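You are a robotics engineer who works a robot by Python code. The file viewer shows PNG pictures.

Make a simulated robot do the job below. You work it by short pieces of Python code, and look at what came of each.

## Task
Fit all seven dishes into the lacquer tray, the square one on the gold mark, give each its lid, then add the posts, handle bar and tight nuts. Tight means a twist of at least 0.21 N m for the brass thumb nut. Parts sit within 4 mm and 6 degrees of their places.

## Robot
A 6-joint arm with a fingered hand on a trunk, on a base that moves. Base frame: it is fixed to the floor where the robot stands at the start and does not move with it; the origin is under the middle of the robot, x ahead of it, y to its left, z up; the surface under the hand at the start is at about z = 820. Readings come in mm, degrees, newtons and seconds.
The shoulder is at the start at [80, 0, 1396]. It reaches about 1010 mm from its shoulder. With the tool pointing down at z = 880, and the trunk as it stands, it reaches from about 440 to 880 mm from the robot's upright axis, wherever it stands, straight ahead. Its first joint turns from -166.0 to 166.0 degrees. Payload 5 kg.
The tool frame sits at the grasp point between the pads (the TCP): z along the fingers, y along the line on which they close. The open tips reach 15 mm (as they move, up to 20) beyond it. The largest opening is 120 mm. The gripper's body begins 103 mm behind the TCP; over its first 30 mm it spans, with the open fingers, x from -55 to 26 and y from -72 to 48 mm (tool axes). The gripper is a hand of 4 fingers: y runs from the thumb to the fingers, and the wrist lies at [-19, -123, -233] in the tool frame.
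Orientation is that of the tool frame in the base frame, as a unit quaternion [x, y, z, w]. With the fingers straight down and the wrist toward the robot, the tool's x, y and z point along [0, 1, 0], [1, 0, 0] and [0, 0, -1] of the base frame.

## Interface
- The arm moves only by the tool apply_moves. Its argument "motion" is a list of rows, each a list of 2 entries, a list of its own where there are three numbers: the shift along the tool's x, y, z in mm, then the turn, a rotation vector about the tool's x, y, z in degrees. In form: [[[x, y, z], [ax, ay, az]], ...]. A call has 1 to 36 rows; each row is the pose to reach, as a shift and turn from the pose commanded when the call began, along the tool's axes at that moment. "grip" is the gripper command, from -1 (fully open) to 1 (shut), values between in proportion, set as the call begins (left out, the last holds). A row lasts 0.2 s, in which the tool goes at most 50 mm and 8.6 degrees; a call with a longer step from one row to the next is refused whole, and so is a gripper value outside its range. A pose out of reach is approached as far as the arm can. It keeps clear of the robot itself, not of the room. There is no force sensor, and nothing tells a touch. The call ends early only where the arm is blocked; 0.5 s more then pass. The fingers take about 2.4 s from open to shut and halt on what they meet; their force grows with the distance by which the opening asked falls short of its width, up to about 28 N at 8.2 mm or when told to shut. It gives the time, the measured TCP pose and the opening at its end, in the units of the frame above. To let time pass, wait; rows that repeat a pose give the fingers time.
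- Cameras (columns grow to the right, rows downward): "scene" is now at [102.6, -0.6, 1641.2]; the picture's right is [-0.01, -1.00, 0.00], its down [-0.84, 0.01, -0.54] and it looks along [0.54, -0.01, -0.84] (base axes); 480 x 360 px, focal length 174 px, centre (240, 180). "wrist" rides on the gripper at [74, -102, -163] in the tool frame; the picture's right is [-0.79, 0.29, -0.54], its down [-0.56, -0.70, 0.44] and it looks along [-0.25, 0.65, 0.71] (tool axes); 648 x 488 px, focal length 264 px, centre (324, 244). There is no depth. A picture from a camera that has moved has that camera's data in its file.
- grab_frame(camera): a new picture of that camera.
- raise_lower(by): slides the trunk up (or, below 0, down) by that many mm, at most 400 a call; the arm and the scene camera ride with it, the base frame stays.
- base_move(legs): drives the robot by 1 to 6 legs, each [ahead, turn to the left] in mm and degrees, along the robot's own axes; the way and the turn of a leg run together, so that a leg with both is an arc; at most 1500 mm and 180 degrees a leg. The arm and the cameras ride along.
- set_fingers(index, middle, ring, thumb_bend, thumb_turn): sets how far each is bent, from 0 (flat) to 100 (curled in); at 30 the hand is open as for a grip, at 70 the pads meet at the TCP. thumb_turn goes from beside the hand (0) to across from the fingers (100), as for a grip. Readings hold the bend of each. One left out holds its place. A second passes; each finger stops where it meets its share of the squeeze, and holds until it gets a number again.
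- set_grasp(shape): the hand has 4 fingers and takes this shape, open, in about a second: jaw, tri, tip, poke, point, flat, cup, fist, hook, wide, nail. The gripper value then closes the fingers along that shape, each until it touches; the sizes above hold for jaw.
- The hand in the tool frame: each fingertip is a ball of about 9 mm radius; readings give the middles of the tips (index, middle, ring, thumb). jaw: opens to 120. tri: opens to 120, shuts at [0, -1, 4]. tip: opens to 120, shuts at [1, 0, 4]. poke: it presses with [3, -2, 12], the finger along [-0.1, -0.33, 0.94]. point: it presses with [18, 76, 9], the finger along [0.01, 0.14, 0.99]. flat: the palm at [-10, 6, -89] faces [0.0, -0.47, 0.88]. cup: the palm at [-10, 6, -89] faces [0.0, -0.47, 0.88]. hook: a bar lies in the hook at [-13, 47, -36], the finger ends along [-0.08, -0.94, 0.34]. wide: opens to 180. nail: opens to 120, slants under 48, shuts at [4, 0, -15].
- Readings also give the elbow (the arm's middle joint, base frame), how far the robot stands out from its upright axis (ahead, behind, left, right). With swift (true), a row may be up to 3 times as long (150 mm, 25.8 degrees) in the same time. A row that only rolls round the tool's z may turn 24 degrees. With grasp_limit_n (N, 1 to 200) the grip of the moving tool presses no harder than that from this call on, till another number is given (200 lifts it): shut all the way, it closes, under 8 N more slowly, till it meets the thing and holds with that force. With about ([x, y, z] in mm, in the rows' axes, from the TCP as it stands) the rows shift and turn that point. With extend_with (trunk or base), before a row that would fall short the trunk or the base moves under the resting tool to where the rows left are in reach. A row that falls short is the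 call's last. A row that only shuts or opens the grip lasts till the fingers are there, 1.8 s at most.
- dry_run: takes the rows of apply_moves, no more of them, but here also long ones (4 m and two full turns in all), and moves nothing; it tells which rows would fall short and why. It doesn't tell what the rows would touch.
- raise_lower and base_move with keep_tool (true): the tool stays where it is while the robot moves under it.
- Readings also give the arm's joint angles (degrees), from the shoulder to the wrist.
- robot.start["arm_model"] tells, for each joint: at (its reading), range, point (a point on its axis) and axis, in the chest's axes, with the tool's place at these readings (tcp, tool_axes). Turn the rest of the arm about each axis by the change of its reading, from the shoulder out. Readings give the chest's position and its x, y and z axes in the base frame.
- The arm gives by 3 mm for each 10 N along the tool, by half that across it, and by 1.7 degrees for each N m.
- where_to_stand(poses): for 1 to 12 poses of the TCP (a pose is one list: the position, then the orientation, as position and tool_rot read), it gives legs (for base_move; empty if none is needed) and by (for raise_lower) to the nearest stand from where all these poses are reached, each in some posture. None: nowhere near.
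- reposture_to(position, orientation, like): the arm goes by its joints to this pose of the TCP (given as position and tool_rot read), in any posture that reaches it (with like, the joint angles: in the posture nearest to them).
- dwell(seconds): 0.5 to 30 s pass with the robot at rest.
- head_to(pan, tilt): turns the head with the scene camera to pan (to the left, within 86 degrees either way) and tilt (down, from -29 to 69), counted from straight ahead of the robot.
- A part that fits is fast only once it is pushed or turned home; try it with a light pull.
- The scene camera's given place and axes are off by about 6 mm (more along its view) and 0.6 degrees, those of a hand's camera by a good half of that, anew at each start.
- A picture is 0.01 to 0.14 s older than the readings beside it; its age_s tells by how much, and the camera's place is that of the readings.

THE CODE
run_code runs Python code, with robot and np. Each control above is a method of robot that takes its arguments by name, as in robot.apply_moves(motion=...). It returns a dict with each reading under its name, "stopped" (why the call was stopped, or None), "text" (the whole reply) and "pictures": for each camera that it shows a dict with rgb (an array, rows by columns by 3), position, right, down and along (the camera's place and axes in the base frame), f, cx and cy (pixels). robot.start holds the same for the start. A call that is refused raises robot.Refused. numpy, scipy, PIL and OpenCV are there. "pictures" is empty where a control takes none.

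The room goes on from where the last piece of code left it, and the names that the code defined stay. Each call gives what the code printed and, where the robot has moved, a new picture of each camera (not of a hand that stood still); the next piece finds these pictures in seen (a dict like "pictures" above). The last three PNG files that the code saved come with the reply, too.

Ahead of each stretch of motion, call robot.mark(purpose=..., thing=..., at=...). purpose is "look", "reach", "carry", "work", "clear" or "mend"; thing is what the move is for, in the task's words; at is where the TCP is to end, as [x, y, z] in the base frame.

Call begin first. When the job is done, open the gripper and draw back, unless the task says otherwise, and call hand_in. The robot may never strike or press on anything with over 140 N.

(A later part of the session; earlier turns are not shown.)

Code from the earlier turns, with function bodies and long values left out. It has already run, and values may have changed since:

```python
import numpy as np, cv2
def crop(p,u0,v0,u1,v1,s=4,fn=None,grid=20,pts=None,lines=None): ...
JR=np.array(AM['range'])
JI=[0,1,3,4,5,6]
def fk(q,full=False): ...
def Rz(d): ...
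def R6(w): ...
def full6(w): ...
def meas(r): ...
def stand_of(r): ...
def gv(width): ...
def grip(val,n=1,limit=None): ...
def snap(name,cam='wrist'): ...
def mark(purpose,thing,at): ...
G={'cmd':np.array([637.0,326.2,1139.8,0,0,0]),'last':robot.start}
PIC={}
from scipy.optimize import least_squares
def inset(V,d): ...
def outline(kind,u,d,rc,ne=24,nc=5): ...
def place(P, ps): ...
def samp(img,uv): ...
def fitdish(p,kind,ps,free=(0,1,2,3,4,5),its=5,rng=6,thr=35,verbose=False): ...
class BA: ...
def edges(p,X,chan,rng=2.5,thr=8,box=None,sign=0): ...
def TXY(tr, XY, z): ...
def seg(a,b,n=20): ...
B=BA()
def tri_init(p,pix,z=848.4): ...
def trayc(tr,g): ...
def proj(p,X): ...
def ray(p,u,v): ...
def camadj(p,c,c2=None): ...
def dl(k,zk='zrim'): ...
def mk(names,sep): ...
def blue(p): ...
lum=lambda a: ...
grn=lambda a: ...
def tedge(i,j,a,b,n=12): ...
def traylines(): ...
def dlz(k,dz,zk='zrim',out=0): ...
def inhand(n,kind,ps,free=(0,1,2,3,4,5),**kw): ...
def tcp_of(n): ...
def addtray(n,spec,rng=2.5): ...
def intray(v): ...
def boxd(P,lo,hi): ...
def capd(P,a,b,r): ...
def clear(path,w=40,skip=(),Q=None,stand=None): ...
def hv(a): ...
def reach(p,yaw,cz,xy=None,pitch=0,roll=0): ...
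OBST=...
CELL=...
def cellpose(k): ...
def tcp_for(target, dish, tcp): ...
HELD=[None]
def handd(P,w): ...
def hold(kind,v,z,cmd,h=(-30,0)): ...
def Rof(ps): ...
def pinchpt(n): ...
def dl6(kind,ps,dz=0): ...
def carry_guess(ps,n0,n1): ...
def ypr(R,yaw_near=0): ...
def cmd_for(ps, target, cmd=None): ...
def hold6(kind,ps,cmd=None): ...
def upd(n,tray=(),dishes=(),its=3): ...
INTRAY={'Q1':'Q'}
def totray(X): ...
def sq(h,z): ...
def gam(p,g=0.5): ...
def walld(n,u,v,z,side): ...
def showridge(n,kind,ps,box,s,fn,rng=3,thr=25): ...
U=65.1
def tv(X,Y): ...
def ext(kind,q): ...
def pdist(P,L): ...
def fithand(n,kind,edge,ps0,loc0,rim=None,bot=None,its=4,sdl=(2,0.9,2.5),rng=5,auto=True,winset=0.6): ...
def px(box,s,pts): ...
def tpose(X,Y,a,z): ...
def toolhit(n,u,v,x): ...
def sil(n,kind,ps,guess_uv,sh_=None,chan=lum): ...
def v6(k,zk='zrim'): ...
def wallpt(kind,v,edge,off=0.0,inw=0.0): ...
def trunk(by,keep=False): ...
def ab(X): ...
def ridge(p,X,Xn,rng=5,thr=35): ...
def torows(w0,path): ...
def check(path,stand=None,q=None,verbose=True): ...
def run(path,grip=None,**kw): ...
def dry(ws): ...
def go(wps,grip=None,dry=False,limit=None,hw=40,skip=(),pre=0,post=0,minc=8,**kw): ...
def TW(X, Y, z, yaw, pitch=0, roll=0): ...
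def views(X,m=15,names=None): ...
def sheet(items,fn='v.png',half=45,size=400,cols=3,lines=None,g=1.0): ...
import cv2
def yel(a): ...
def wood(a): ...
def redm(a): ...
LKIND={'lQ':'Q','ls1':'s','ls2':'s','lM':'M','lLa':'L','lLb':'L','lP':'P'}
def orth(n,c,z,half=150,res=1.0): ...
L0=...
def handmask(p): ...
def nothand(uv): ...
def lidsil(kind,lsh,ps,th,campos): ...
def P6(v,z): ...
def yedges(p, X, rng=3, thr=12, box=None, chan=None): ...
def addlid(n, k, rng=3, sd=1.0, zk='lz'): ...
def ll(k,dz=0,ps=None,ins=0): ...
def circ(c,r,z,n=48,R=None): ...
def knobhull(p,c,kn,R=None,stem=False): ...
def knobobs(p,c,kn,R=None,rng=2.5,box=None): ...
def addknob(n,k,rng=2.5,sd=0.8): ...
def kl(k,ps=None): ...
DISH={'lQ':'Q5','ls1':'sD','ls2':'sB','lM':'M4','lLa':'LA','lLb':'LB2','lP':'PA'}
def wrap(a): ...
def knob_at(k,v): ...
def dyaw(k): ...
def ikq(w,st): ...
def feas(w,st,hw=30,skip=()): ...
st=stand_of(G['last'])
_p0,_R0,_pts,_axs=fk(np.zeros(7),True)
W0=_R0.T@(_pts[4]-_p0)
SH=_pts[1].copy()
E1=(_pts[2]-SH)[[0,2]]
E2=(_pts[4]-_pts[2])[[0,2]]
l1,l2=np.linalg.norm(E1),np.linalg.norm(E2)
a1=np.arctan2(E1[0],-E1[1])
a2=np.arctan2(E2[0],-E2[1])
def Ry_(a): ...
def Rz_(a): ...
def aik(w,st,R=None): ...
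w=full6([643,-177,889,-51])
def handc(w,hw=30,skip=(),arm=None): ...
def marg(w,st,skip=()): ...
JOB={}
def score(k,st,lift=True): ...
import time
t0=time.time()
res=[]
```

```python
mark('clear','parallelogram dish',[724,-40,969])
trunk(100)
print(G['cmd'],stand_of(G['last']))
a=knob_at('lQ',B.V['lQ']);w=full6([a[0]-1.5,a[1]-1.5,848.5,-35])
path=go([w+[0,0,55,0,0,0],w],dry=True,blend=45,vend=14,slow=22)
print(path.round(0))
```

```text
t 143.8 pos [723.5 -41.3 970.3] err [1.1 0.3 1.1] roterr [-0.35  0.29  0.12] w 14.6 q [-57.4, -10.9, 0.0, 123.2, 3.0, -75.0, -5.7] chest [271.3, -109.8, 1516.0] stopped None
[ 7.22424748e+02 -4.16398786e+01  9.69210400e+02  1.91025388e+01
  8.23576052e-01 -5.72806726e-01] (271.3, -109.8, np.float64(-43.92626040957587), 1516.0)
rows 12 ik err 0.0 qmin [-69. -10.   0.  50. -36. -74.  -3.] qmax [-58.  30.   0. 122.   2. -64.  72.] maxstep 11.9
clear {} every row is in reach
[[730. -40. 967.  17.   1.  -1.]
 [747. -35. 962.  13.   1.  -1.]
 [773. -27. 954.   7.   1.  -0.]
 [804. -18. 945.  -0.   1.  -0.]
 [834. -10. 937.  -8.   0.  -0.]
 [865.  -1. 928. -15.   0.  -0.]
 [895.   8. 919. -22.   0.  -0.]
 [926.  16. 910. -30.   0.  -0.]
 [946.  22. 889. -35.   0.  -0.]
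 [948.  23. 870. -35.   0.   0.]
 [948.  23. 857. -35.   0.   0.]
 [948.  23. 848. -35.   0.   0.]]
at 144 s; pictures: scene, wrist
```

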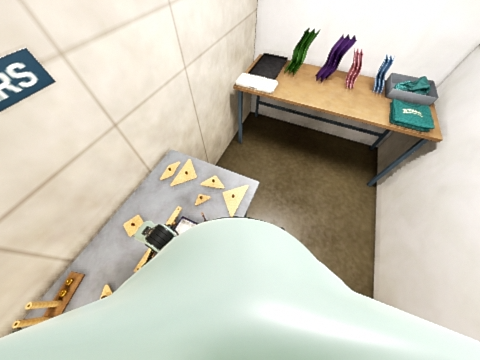

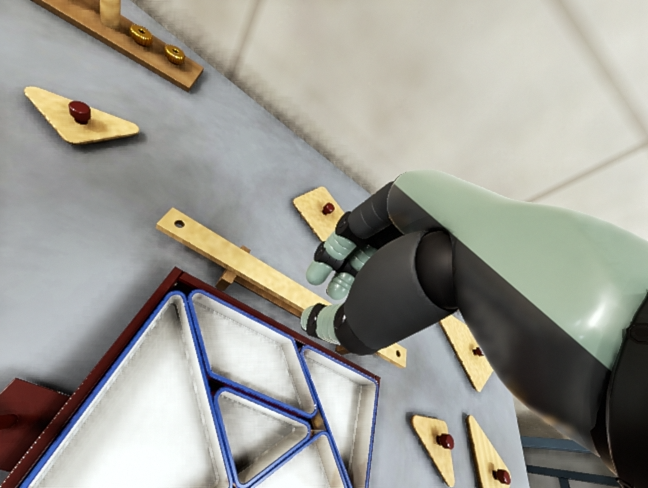

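```python
snap('w48');B.cam('w48')
upd('w48',[(0,3,0.03,0.5),(0,1,0.03,0.3)],['PA','sD','M4','LB2'])
mark('reach','square lid',[950,24,848])
go([w+[0,0,58,0,0,0],w+[0,0,24,0,0,0]],grip=gv(32),blend=45)
snap('w49');B.cam('w49')
print(G['last']['fingertips'])
crop(B.cam('w49'),170,220,450,460,4,'v.png',lines=[ll('lQ')]+kl('lQ'))
```

```text
{'w48:e03_0.03': (14, 0.4), 'w48:e01_0.03': (8, 0.15), 'w48:PA': (80, 0.44), 'w48:sD': (55, 0.44), 'w48:M4': (70, 0.3), 'w48:LB2': (26, 0.43)}
noise [-0.74  0.83  0.95  0.09 -0.06 -0.12] tcp [724.3 -39.9 968.2] cal [-1.98  0.52 -1.04 -0.15  0.15 -0.45] z [849.2] [863.1] tray [ 617.8 -114.1   21.6]
PA [-32.1  96.6   1.2] want [-32.6  97.6   0. ]
sD [1.000e-01 4.100e+01 1.796e+02] want [  0.   43.4 180. ]
M4 [ 86.3  86.6 -44.7] want [ 86.8  86.8 -45. ]
LB2 [-86.6   1.4 -90.1] want [-86.8   0.  -90. ]
rows 11 ik err 0.0 qmin [-69. -10.   0.  56. -34. -74.  -3.] qmax [-58.  28.   0. 122.   2. -68.  69.] maxstep 11.4
clear {} every row is in reach
t 146.3 pos [950.1  22.4 873.3] err [ 1.9 -0.4  0.8] roterr [ 0.    0.   -0.13] w 30.5 q [-69.4, 28.9, 0.0, 55.4, -34.5, -68.1, 69.3] chest [271.1, -109.9, 1516.1] stopped None
[[11.2, 25.4, 5.3], [-11.3, 24.7, 4.6], [-33.1, -8.4, -64.9], [0.3, -26.0, 4.6]]
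at 146 s; pictures: scene, wrist, v.png
```

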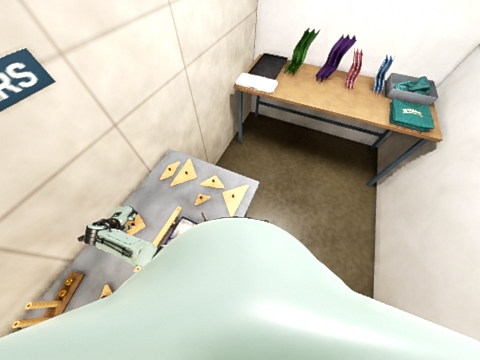

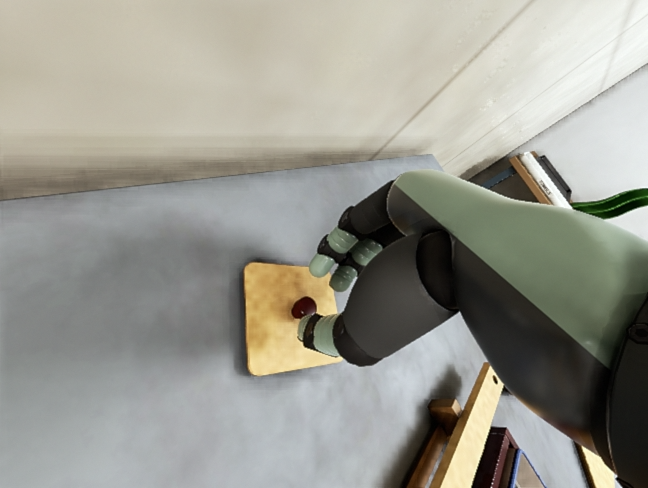

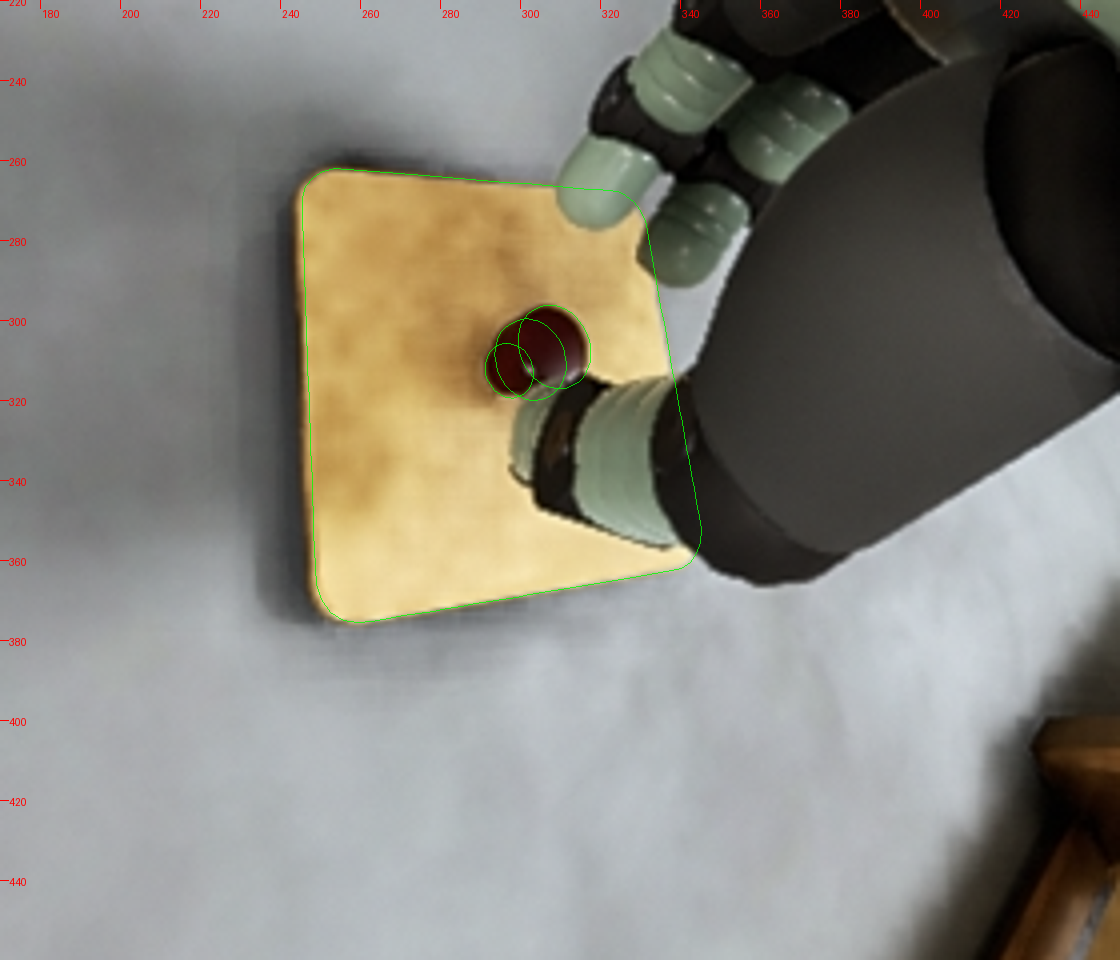

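```python
def updlid(n,k,its=3):
    for it in range(its):
        addlid(n,k,rng=[4,2.5,2][min(it,2)],sd=1.2);B.solve(2)
    B.rms(n+':');print(k,B.V[k].round(1),'lz',B.V['lz'].round(1),'noise',B.V['n_'+n].round(2),'tcp',tcp_of(n)[0].round(1),'cmd',G['cmd'].round(1))
def pickcmd(k,n):
    c=G['cmd'].copy();want=np.r_[knob_at(k,B.V[k])-1.3*hv(c[3]),B.V['lz'][0]+14.7+4.3]
    c[:3]+=want-tcp_of(n)[0];return c
updlid('w49','lQ')
c=pickcmd('lQ','w49');print(c)
go([c],v=60)
grip(1,n=1,limit=14)
print(G['last']['fingertips'])
snap('w50');B.cam('w50')
crop(B.cam('w50'),200,220,440,440,4,'v.png',lines=[ll('lQ')]+kl('lQ'))
```

```text
{'w49:lQ': (20, 0.16)}
lQ [949.8  24.3  -3.7] lz [829.5   5. ] noise [ 0.25 -0.05 -0.09  0.01  0.05 -0.01] tcp [950.5  23.  872.8] cmd [948.2  22.8 872.5 -35.    0.    0. ]
[946.43634229  24.98671645 848.16422806 -35.           0.
   0.        ]
rows 2 ik err 0.0 qmin [-70.  29.   0.  50. -36. -66.  71.] qmax [-70.  30.   0.  53. -35. -64.  72.] maxstep 3.0
clear {} every row is in reach
t 147.1 pos [947.5  26.7 848.2] err [1.1 1.7 0. ] roterr [-0.1  -0.05 -0.13] w 30.5 q [-69.8, 29.9, 0.0, 49.4, -35.8, -64.3, 72.7] chest [271.1, -109.6, 1516.1] stopped None
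t 148.4 pos [947.8  26.7 848.1] err [ 1.4  1.7 -0.1] roterr [ 0.    0.   -0.13] w 10.7 q [-69.8, 29.9, 0.0, 49.4, -35.8, -64.2, 72.7] chest [271.4, -109.6, 1516.1] stopped None
[[10.9, 14.9, 4.8], [-11.6, 14.2, 4.7], [-33.1, -8.4, -64.9], [0.1, -15.2, 2.5]]
at 148 s; pictures: scene, wrist, v.png
```

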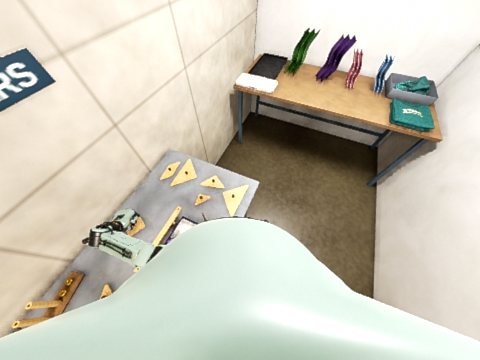

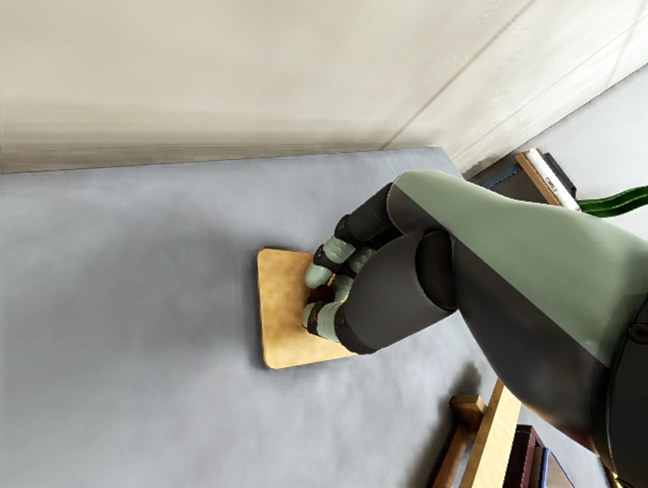

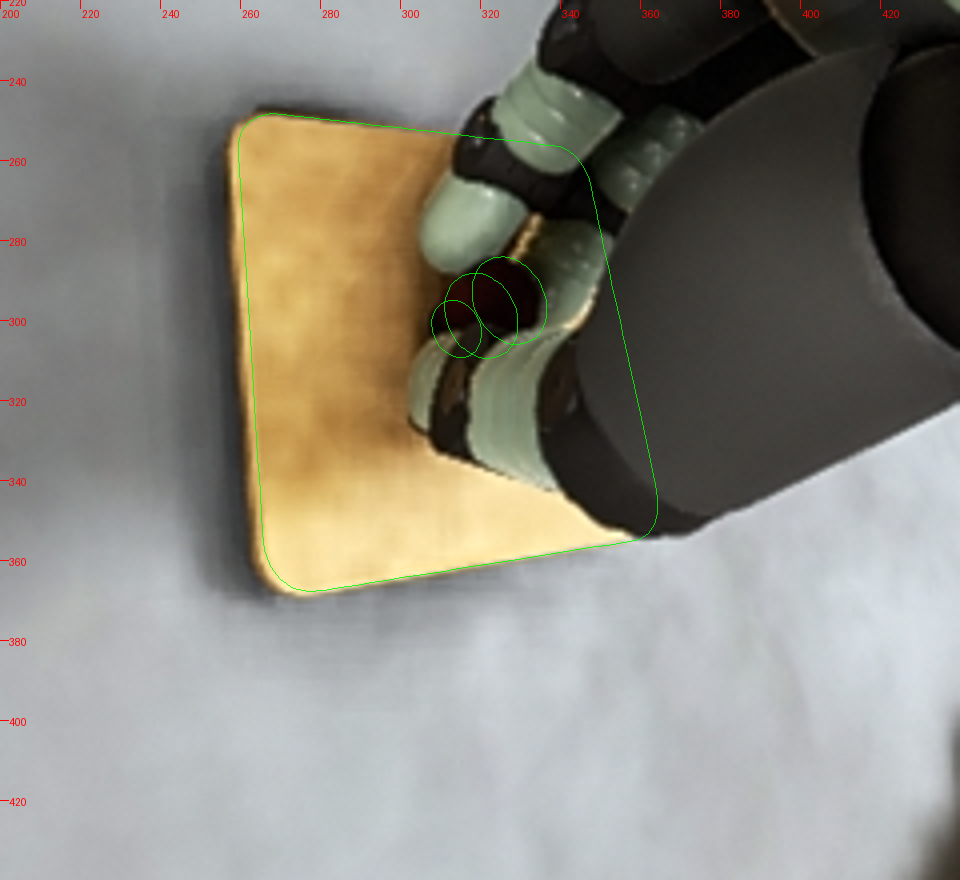

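```python
TH=4.6
def knobc(n):
    p,R=tcp_of(n);f=np.array(PIC[n]['read']['fingertips'])[[0,1,3]]
    A=2*(f[1:,:2]-f[0,:2]);b=(f[1:,:2]**2).sum(1)-(f[0,:2]**2).sum();c=np.linalg.solve(A,b)
    return p+R@np.r_[c,(f[0,2]+f[1,2])/4+f[2,2]/2]
HM2=np.zeros((488,648),np.uint8);cv2.fillPoly(HM2,[np.array([[392,165],[440,160],[648,215],[648,488],[590,488],[590,455],[500,390],[455,318],[375,358],[358,358],[338,346],[305,337],[298,325],[300,272],[310,250],[335,215]])],1)
def nothand2(uv): return 1<uv[0]<646 and 1<uv[1]<486 and not HM2[int(uv[1]),int(uv[0])]
def fitlid(n,k,ps0,h0=None,rng=4,its=4,tilt0=None,sdt=3,sdk=0.8,show=True,bad=None):
    p=B.cam(n);kind=LKIND[k];lsh=B.V['lsh'];ps=np.array(ps0,float);m=knobc(n);ko=np.r_[B.V['k'+k],0]
    loc=lambda q:Rof(q).T@(m-q[:3])-ko
    h0=loc(ps)[2] if h0 is None else h0;t0=ps[4:].copy() if tilt0 is None else tilt0
    def res(q,o):
        X=lidsil(kind,lsh,q,TH,p['position'])[0];l=loc(q)
        return np.r_[((proj(p,X[o[0]])-o[1])*o[2]).sum(1)/1.0,l[:2]/sdk,(l[2]-h0)/0.6,(q[4:]-t0)/sdt]
    for it in range(its):
        X=lidsil(kind,lsh,ps,TH,p['position'])[0];o=yedges(p,X,rng if it<2 else 2,thr=18,box=(lambda uv:nothand2(uv) and not(bad and bad(uv))))
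        f=least_squares(res,ps,loss='soft_l1',f_scale=0.7,args=(o,));ps=f.x
    sd=np.sqrt(np.diag(np.linalg.inv(f.jac.T@f.jac)));Ry=Rz(G['cmd'][3])
    print('lid',ps.round(1).tolist(),'sd',sd.round(1).tolist(),'n',len(o[0]),'rms',np.std(f.fun[:-5]).round(2),'knob loc',loc(ps).round(1),'tilt(fwd-down,roll)',(Ry.T@np.r_[ps[4:],0])[[1,0]].round(1),'tray',intray(ps[[0,1,3]]).round(1))
    G['lidobs']=o;G['h']=loc(ps)[2];return ps
def lidpts(k,ps,dzs=(0,-9)):
    O=outline(LKIND[k],65.2,*B.V['lsh'],ne=12,nc=3)[0];return np.concatenate([place(np.c_[O,np.full(len(O),dz)],ps) for dz in dzs])
def holdlid(k,ps): HELD[0]=(lidpts(k,ps)-G['cmd'][:3])@R6(G['cmd'])
def lidtarget(k,ps,dz=0):
    v=B.V[DISH[k]];m={'lQ':90,'lP':180}.get(k,360)
    return np.array([v[0],v[1],B.V['ztr'][0]+1.6+TH+0.4+dz,ps[3]+(v[2]-ps[3]+m/2)%m-m/2])
def silline(n,k,ps):
    X=lidsil(LKIND[k],B.V['lsh'],ps,TH,B.cam(n)['position'])[0];return np.r_[X,X[:1]]
pl=fitlid('w50','lQ',P6(B.V['lQ'],B.V['lz'][0]),sdt=0.5)
crop(B.cam('w50'),230,230,380,380,6,'v.png',lines=[silline('w50','lQ',pl)])
holdlid('lQ',pl)
c0=G['cmd'].copy();c=cmd_for(pl,lidtarget('lQ',pl,14));print(c)
path=go([c0+[0,0,75,0,0,0],c+[0,0,28,0,0,0],c],dry=True);print(path.round(0))
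```

```text
lid [949.8, 24.9, 829.7, -3.3, 0.1, -0.1] sd [0.1, 0.3, 0.5, 0.3, 0.5, 0.4] n 70 rms 0.17 knob loc [-0.1  0.8 15.4] tilt(fwd-down,roll) [-0.   0.1] tray [ -7.  359.8 -24.9]
[ 6.39777272e+02 -1.75398126e+02  9.02117241e+02 -5.63211250e+01
 -6.93614302e-03 -9.26748021e-02]
rows 13 ik err 0.0 qmin [-70. -20.   0.  53. -36. -93.  64.] qmax [-64.  29.   0. 122. -33. -66.  73.] maxstep 10.6
clear {'rodR': (31, 'held', 12)} every row is in reach
[[ 946.   25.  859.  -35.    0.    0.]
 [ 946.   25.  884.  -35.    0.    0.]
 [ 934.   17.  918.  -36.   -0.   -0.]
 [ 899.   -6.  924.  -38.   -0.   -0.]
 [ 863.  -30.  925.  -41.   -0.   -0.]
 [ 826.  -53.  926.  -43.   -0.   -0.]
 [ 790.  -77.  927.  -46.   -0.   -0.]
 [ 754. -101.  928.  -48.   -0.   -0.]
 [ 718. -124.  928.  -51.   -0.   -0.]
 [ 682. -148.  929.  -53.   -0.   -0.]
 [ 650. -168.  927.  -56.   -0.   -0.]
 [ 640. -175.  911.  -56.   -0.   -0.]
 [ 640. -175.  902.  -56.   -0.   -0.]]
at 148 s; pictures: scene, wrist, v.png
```

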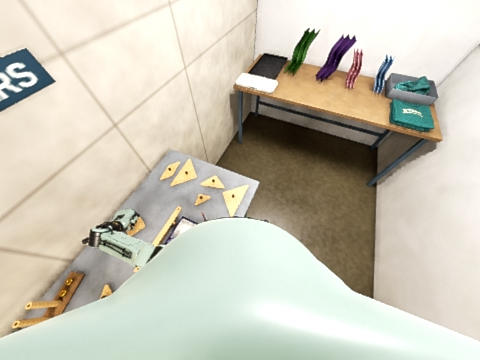

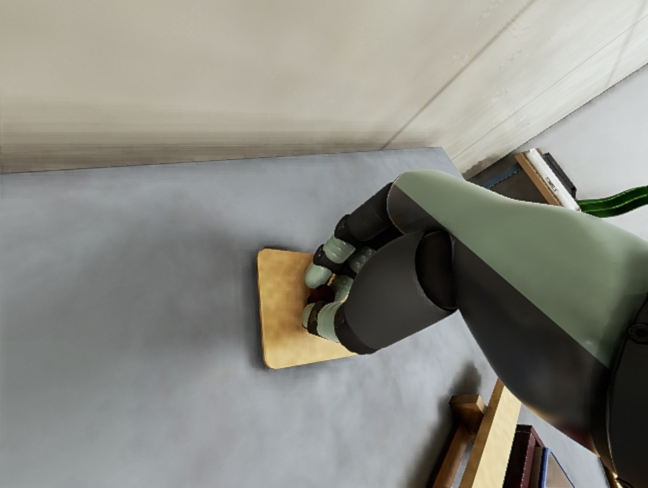

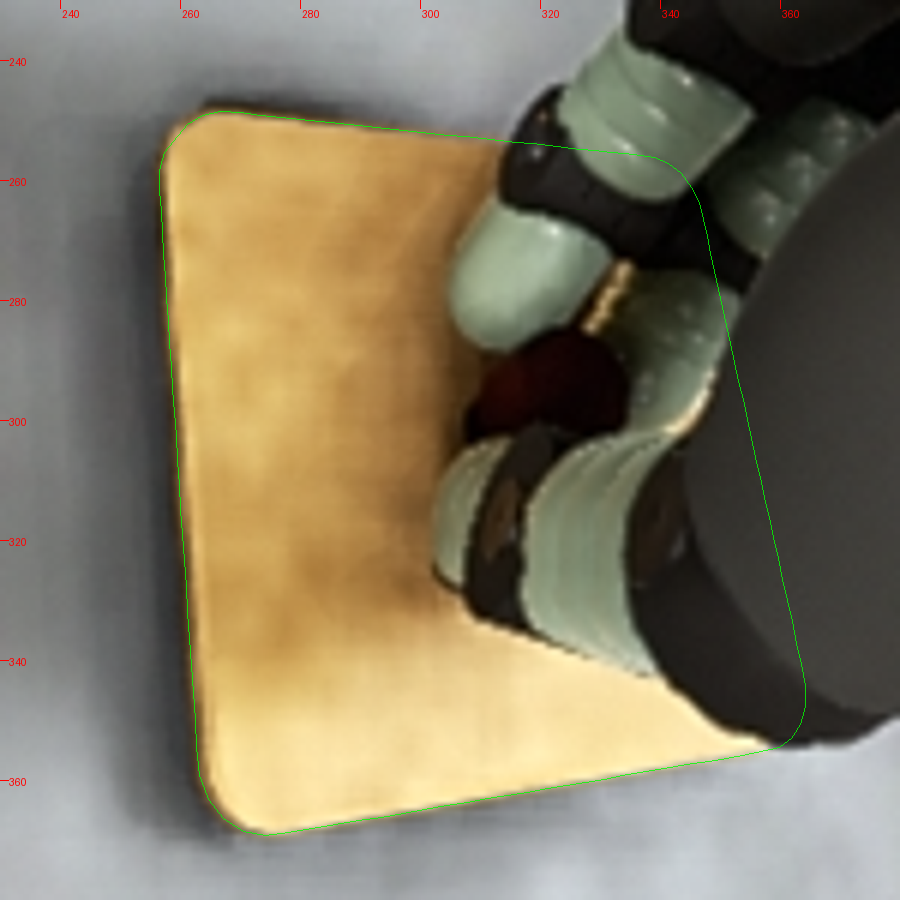

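```python
mark('carry','square lid',[642,-176,888])
h50=G['h']
c[4:]=0
go([c0+[0,0,75,0,0,0],c+[0,0,28,0,0,0],c])
snap('w51');B.cam('w51')
g=carry_guess(pl,'w50','w51');print(g)
CUR=['Q5','M4','sB','LA','LB2','sD','PA']
crop(B.cam('w51'),60,130,460,488,3,'v.png',lines=[silline('w51','lQ',g)]+[dl(k,'ztr') for k in CUR]+[sq(139,853.5)])
```

```text
rows 13 ik err 0.0 qmin [-70. -20.   0.  53. -36. -93.  64.] qmax [-64.  29.   0. 122. -33. -66.  73.] maxstep 10.6
clear {'rodR': (31, 'held', 12)} every row is in reach
t 151.4 pos [ 641.1 -174.5  905.7] err [1.3 0.9 3.6] roterr [-0.5   0.09  0.15] w 8.4 q [-64.0, -19.3, 0.0, 119.0, -36.2, -89.9, 73.0] chest [271.4, -109.7, 1516.1] stopped None
[ 6.43605902e+02 -1.76803916e+02  8.86903500e+02 -2.41752993e+01
 -4.23006622e-01  7.07146143e-02]
at 151 s; pictures: scene, wrist, v.png
```

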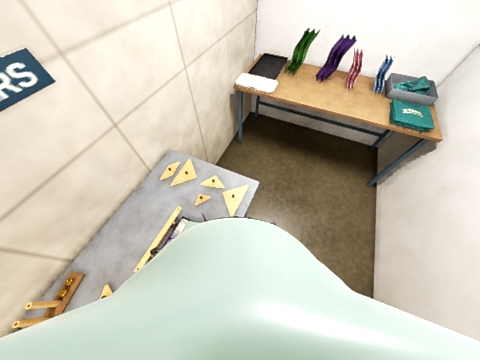

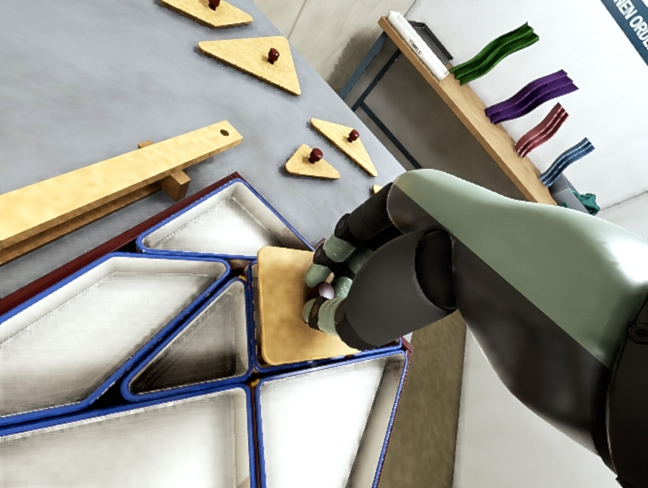

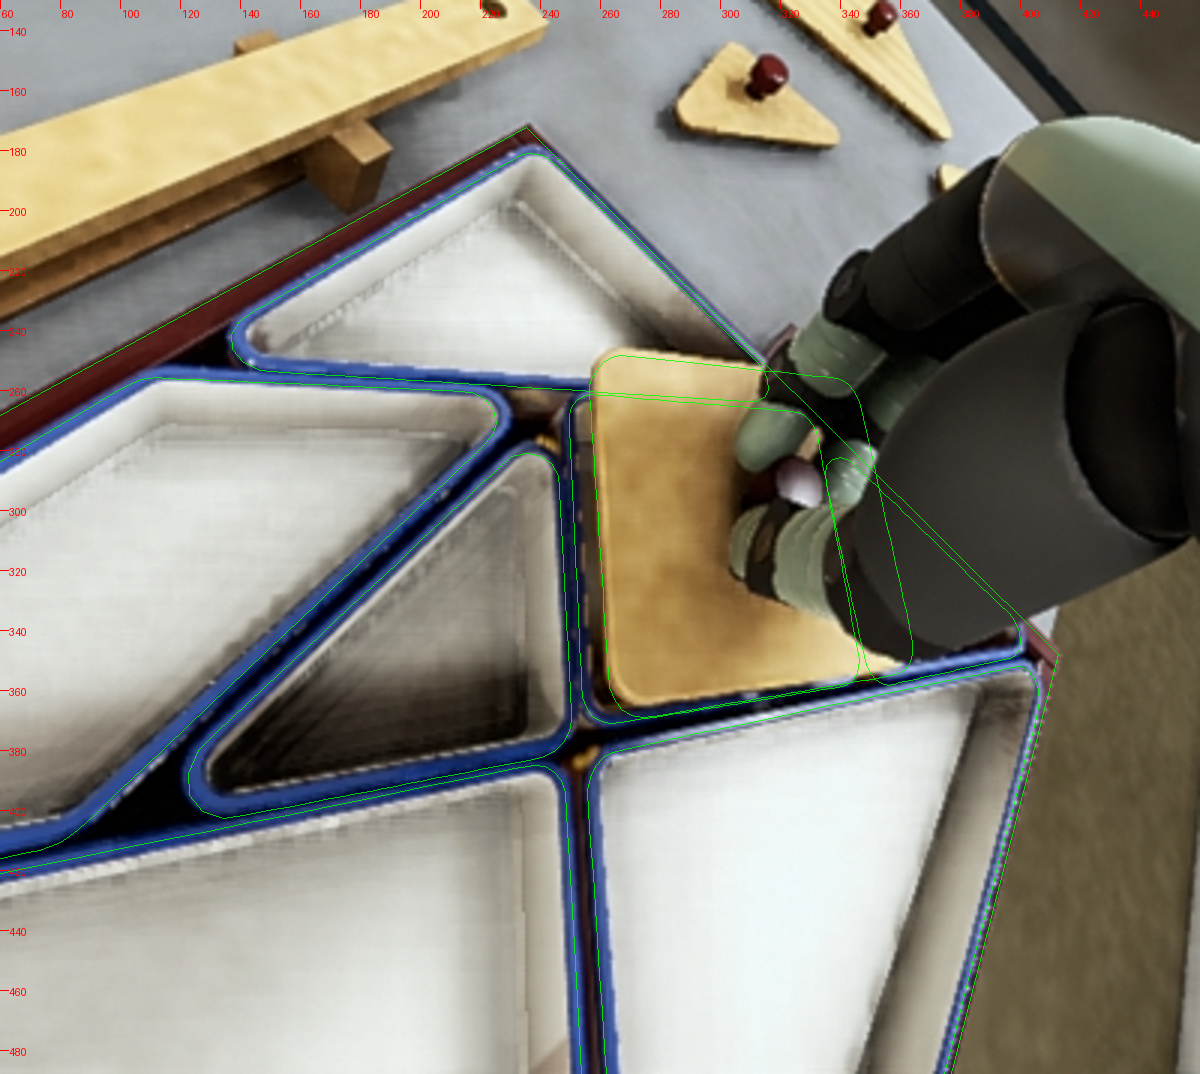

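```python
print(G['last']['fingertips'],G['last']['bend'])
upd('w51',[(0,1,0.35,0.97),(2,3,0.03,0.5)],['PA','sD','M4','LB2','LA'])
for k in ['ls2','lM','lLb','lP']:
    for it in range(2): addlid('w51',k,rng=[4,2][it]);addknob('w51',k,rng=[4,2][it]);B.solve(2)
B.rms('w51:');B.show(*L0,'lz')
g=carry_guess(pl,'w50','w51')
pl2=fitlid('w51','lQ',g,h0=h50,rng=5,sdt=5)
crop(B.cam('w51'),230,230,380,390,6,'v.png',lines=[silline('w51','lQ',pl2),dl('Q5','ztr')]+kl('lQ',pl2)[:1])
print(lidtarget('lQ',pl2))
```

```text
[[10.9, 14.9, 4.8], [-10.9, 13.4, 3.5], [-33.1, -4.6, -76.9], [0.6, -11.5, 2.7]] [66.0, 68.0, 100.0, 68.0, 100.0]
{'w51:e01_0.35': (18, 0.45), 'w51:e23_0.03': (11, 0.87), 'w51:PA': (45, 0.61), 'w51:sD': (30, 0.54), 'w51:M4': (61, 0.23), 'w51:LB2': (14, 0.8), 'w51:LA': (47, 0.77)}
noise [ 0.03  0.31 -1.17 -0.2  -0.03 -0.04] tcp [ 641.8 -173.2  906.4] cal [-1.98  0.56 -1.01 -0.16  0.15 -0.46] z [849.2] [863.1] tray [ 617.9 -114.3   21.6]
PA [-31.5  96.3   1. ] want [-32.6  97.6   0. ]
sD [1.000e-01 4.080e+01 1.795e+02] want [  0.   43.4 180. ]
M4 [ 86.5  86.3 -44.6] want [ 86.8  86.8 -45. ]
LB2 [-86.9   1.4 -90.1] want [-86.8   0.  -90. ]
LA [  1.1 -86.9   0.2] want [  0.  -86.8   0. ]
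{'w51:e01_0.35': (18, 0.43), 'w51:e23_0.03': (11, 0.84), 'w51:PA': (45, 0.62), 'w51:sD': (30, 0.54), 'w51:M4': (61, 0.26), 'w51:LB2': (14, 0.76), 'w51:LA': (47, 0.77), 'w51:ls2': (50, 0.23), 'w51:kls2': (23, 0.28), 'w51:lM': (57, 0.34), 'w51:klM': (23, 0.37), 'w51:lLb': (56, 0.17), 'w51:klLb': (24, 0.33), 'w51:lP': (16, 0.11)}
lQ [949.8, 24.22, -3.73] +- [0.42, 0.35, 0.19]
ls1 [733.84, 271.17, -134.95] +- [0.29, 0.29, 0.1]
ls2 [817.28, -336.49, -12.84] +- [0.46, 0.52, 0.23]
lM [857.71, -457.77, -54.75] +- [0.64, 0.84, 0.43]
lLa [688.69, -481.72, 19.95] +- [0.79, 1.86, 0.23]
lLb [1039.35, -374.46, -156.43] +- [1.01, 0.96, 0.19]
lP [1128.5, -318.04, 29.58] +- [1.23, 0.94, 0.45]
lz [829.43, 5.0] +- [0.92, 2.0]
lid [644.1, -176.0, 887.8, -24.9, -0.4, -0.7] sd [0.2, 0.4, 0.6, 0.4, 1.7, 1.2] n 55 rms 0.3 knob loc [ 0.4  0.2 15.3] tilt(fwd-down,roll) [-0.7  0.3] tray [ 67.    1.6 -46.5]
[ 642.62758226 -176.61152761  869.67245347  -24.6183894 ]
at 151 s; pictures: v.png
```

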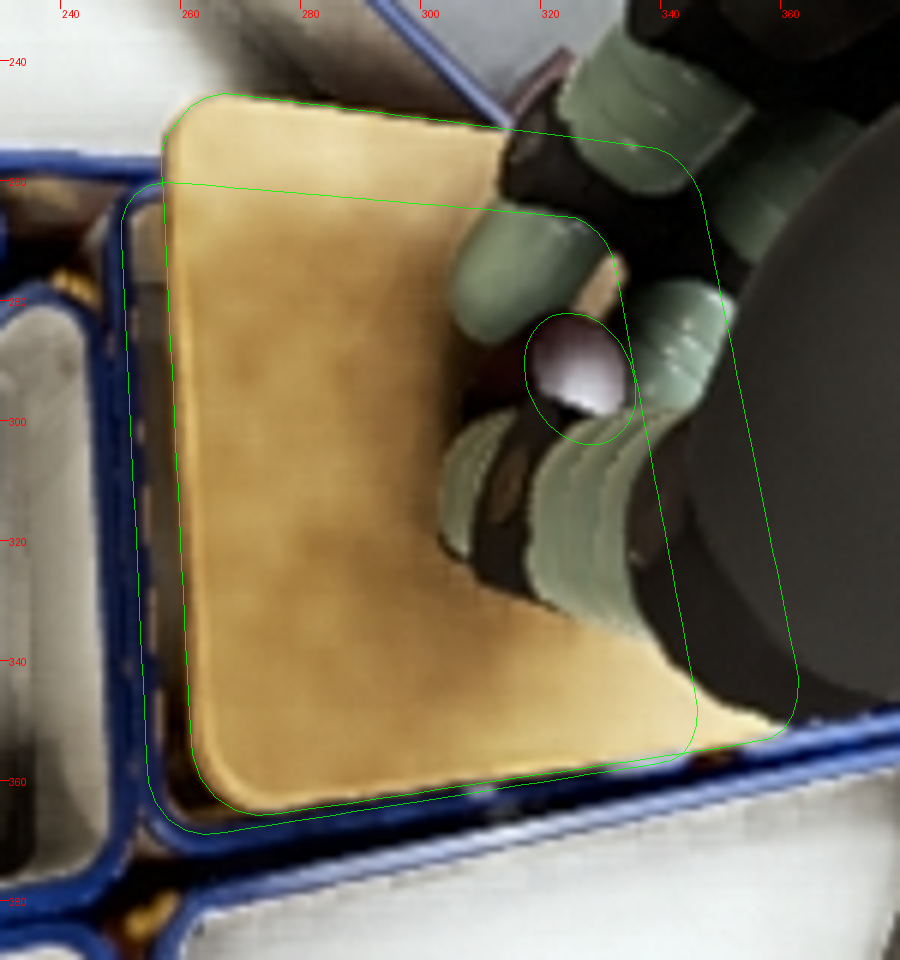

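```python
def blueview(n,u0,v0,u1,v1,s,lines,fn='v.png',gain=3):
    p=dict(B.cam(n));b=np.clip(blue(p)*gain,0,255);rgb=(255*(p['rgb']/255.)**0.6);p['rgb']=np.clip(rgb,0,255).astype(np.uint8)
    crop(p,u0,v0,u1,v1,s,fn,grid=10,lines=lines)
blueview('w51',225,245,375,395,8,[dl(k,'ztr') for k in CUR])
Bl=blue(B.cam('w51'))
for v in (275,300,330,355):
    print(v,Bl[v,238:262].round(0).astype(int))
```

```text
275 [ -67  -75  -74 -112  -99  -84  -77  -54  -18   21   52   60   67   18
  -13  -23  -29  -31  -43  -60  -67  -69  -68  -71]
300 [-17 -16 -16 -15 -14 -12  -4  16  58  69  84  82  66  55  20 -11 -34 -39
 -41 -56 -75 -68 -68 -58]
330 [-15 -16 -15 -14 -14 -14 -11  -5   9  40  67  65  79  70  70  54  -7 -28
 -45 -38 -34 -41 -63 -79]
355 [-25 -24 -23 -21 -21 -21 -20 -19 -14  -4  22  65  72  68  52  57  66  48
  18 -12 -49 -58 -75 -94]
at 151 s; pictures: v.png
```

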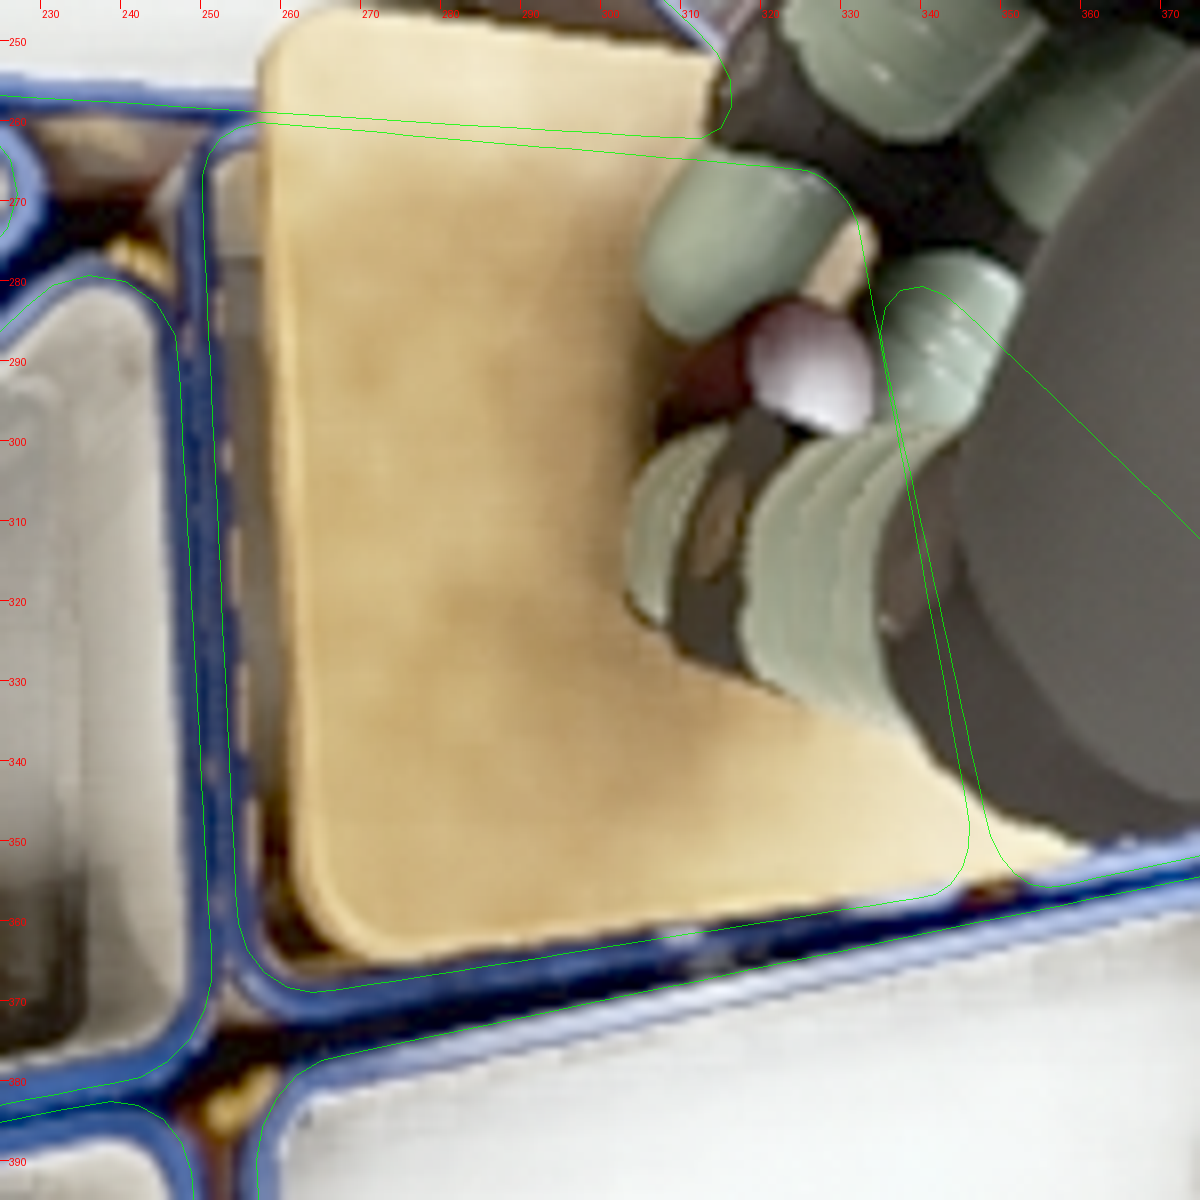

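```python
B.var('rr',[1.8,1.8],[0.6,0.6])
def addinner(n,k,rng=2.5,box=None,sd=1.2):
    P=PIC[n];p=B.cam(n);kind=k[0]
    def geo(c,sh,v,z,rr):
        O,N=outline(kind,*sh);X=place(O,P6(v,z[0]));Nw=place(N,[0,0,0,v[2]]);r=X-c['position'];r/=np.linalg.norm(r,axis=1)[:,None]
        T=np.cross([0,0,1.],Nw);m=np.cross(T,r);m/=np.linalg.norm(m,axis=1)[:,None];m*=-np.sign((m*Nw).sum(1))[:,None]
        s=np.abs(m[:,2]);return X+m*(rr[0]*(1-s*s)+rr[1]*s*s)[:,None]
    X=geo(p,B.V['sh'],B.V[k],B.V['ztr'],B.V['rr'])
    o=yedges(p,X,rng,thr=22,box=lambda uv:nothand(uv) and (box is None or box(uv)),chan=lambda a:0.5*(a[...,0]+a[...,1])-a[...,2])
    B.blocks.pop(n+':'+k,None)
    if o is None: return
    Bl=blue(p);keep=(samp(Bl,o[1]+1.3*o[2])>20)&(samp(Bl,o[1]-2.5*o[2])>-42)
    o=tuple(a[keep] for a in o)
    if len(o[0])>4: B.add(n+':'+k,B.camkeys(n)+['sh',k,'ztr','rr'],lambda c,c2,sh,v,z,rr:((proj(cc:=camadj(P,c,c2),geo(cc,sh,v,z,rr)[o[0]])-o[1])*o[2]).sum(1)/sd)
def outside(n,k,ps,m=3):
    H=cv2.convexHull(proj(B.cam(n),lidpts(k,ps)).astype(np.float32));return lambda uv:cv2.pointPolygonTest(H,(float(uv[0]),float(uv[1])),True)<-m
bx=outside('w51','lQ',pl2,1.5)
for it in range(3):
    for k in CUR: addinner('w51',k,box=bx)
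    for k in ['PA','sD','M4','LB2','Q5']: addinner('w48',k)
    for k in ['PA','sD','LB2']: addinner('w47',k)
    for n in ['w45','w46']:
        for k in ['sD','LB2']: addinner(n,k)
    B.solve(2)
B.rms('w51:');B.rms('w48:');B.show('rr','sh','ztr')
for k in CUR: print(k,intray(B.V[k]).round(1),'want',(np.array(CELL[INTRAY[k]])*[U,U,1]).round(1))
blueview('w51',205,235,385,405,6,[dl(k,'ztr') for k in CUR])
pl2=fitlid('w51','lQ',pl2,h0=h50,rng=3,sdt=5);print(lidtarget('lQ',pl2))
```

```text
{'w51:e01_0.35': (18, 0.42), 'w51:e23_0.03': (11, 0.98), 'w51:ls2': (50, 0.22), 'w51:kls2': (23, 0.28), 'w51:lM': (57, 0.34), 'w51:klM': (23, 0.35), 'w51:lLb': (56, 0.16), 'w51:klLb': (24, 0.34), 'w51:lP': (16, 0.1), 'w51:M4': (69, 0.17), 'w51:LA': (32, 0.21), 'w51:LB2': (30, 0.12), 'w51:sD': (60, 0.18), 'w51:PA': (85, 0.19)}
{'w48:e03_0.03': (14, 0.41), 'w48:e01_0.03': (8, 0.13), 'w48:PA': (116, 0.13), 'w48:sD': (87, 0.23), 'w48:M4': (77, 0.23), 'w48:LB2': (45, 0.14), 'w48:Q5': (37, 0.17)}
rr [2.04, 1.06] +- [0.06, 0.27]
sh [65.07, 1.96, 8.05] +- [0.15, 0.08, 0.07]
ztr [863.07] +- [0.89]
Q5 [ 66.8   0.1 -46.1] want [ 65.1   0.  -45. ]
M4 [ 86.9  86.7 -44.7] want [ 86.8  86.8 -45. ]
sB [107.3 -64.8  91. ] want [108.5 -65.1  90. ]
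LA [  1.  -87.    0.1] want [  0.  -86.8   0. ]
LB2 [-87.1   1.1 -90.3] want [-86.8   0.  -90. ]
sD [  0.4  41.3 179.6] want [  0.   43.4 180. ]
PA [-30.5  96.4   0.3] want [-32.6  97.6   0. ]
lid [644.6, -176.5, 887.4, -24.8, -0.3, -0.9] sd [0.2, 0.4, 0.6, 0.4, 1.7, 1.2] n 55 rms 0.3 knob loc [ 0.4  0.2 15.3] tilt(fwd-down,roll) [-0.7  0.6] tray [ 67.6   1.8 -46.4]
[ 642.72621943 -176.34508939  869.66786106  -24.49287894]
at 151 s; pictures: v.png
```

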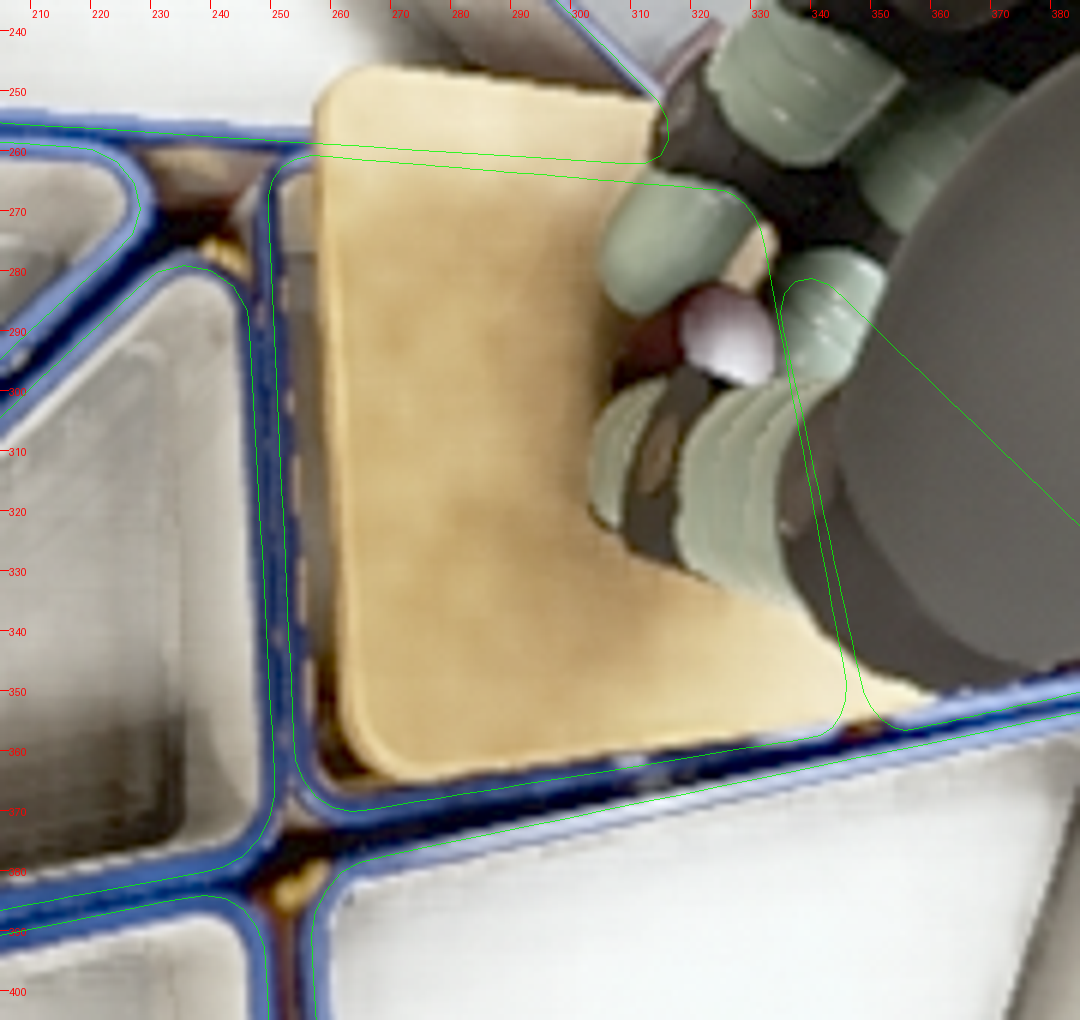

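```python
def setlid(k,ps,press=1.0,mid=8):
    holdlid(k,ps)
    cA=cmd_for(ps,lidtarget(k,ps,mid));cB=cmd_for(ps,lidtarget(k,ps,2.5));cC=cmd_for(ps,lidtarget(k,ps,-press))
    path=np.array([cA,cB,cC]);t=robot.dry_run(motion=torows(G['cmd'],path))['text'].split('\n')[0]
    e,Q=check(path);print(t,clear(path,30,(),Q),cC.round(1))
    assert t.startswith('every row');run(path)
setlid('lQ',pl2)
snap('w52');B.cam('w52')
g=carry_guess(pl2,'w51','w52');bx=outside('w52','lQ',g,2.5)
for it in range(3):
    for k in ['M4','LA','LB2','sD','PA']: addinner('w52',k,box=bx,rng=[3.5,2.5,2][it])
    B.solve(2)
B.rms('w52:');print(B.V['n_w52'].round(2),tcp_of('w52')[0].round(1),G['last']['fingertips'])
pl3=fitlid('w52','lQ',carry_guess(pl2,'w51','w52'),h0=h50,rng=3,sdt=2);print(lidtarget('lQ',pl3))
blueview('w52',225,225,385,385,6,[])
```

```text
rows 3 ik err 0.0 qmin [-63. -20.   0. 116. -35. -88.  73.] qmax [-63. -20.   0. 117. -35. -87.  74.] maxstep 0.9
every row is in reach {'rodR': (31, 'held', 0)} [ 6.381e+02 -1.753e+02  8.835e+02 -5.600e+01 -7.000e-01 -6.000e-01]
t 152.3 pos [ 639.8 -173.2  887. ] err [1.7 2.1 3.5] roterr [-0.04 -0.08 -0.16] w 8.2 q [-63.6, -19.2, 0.0, 116.1, -35.3, -87.7, 74.2] chest [271.0, -109.9, 1516.1] stopped None
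{'w52:M4': (70, 0.14), 'w52:LA': (39, 0.19), 'w52:LB2': (30, 0.19), 'w52:sD': (77, 0.26), 'w52:PA': (83, 0.2)}
[-0.43 -0.23  0.63 -0.06 -0.07  0.03] [ 640.3 -173.1  887. ] [[10.4, 13.8, 5.1], [-10.9, 13.4, 3.5], [-33.1, -4.6, -76.9], [0.0, -13.0, 3.1]]
lid [642.4, -175.6, 868.3, -24.2, 1.2, 0.2] sd [0.2, 0.4, 0.7, 0.4, 1.4, 1.0] n 70 rms 0.41 knob loc [-1.1  0.3 15. ] tilt(fwd-down,roll) [1.1 0.5] tray [ 66.    0.1 -45.8]
[ 642.70880255 -176.27041406  869.77191991  -24.48574294]
at 152 s; pictures: scene, wrist, v.png
```

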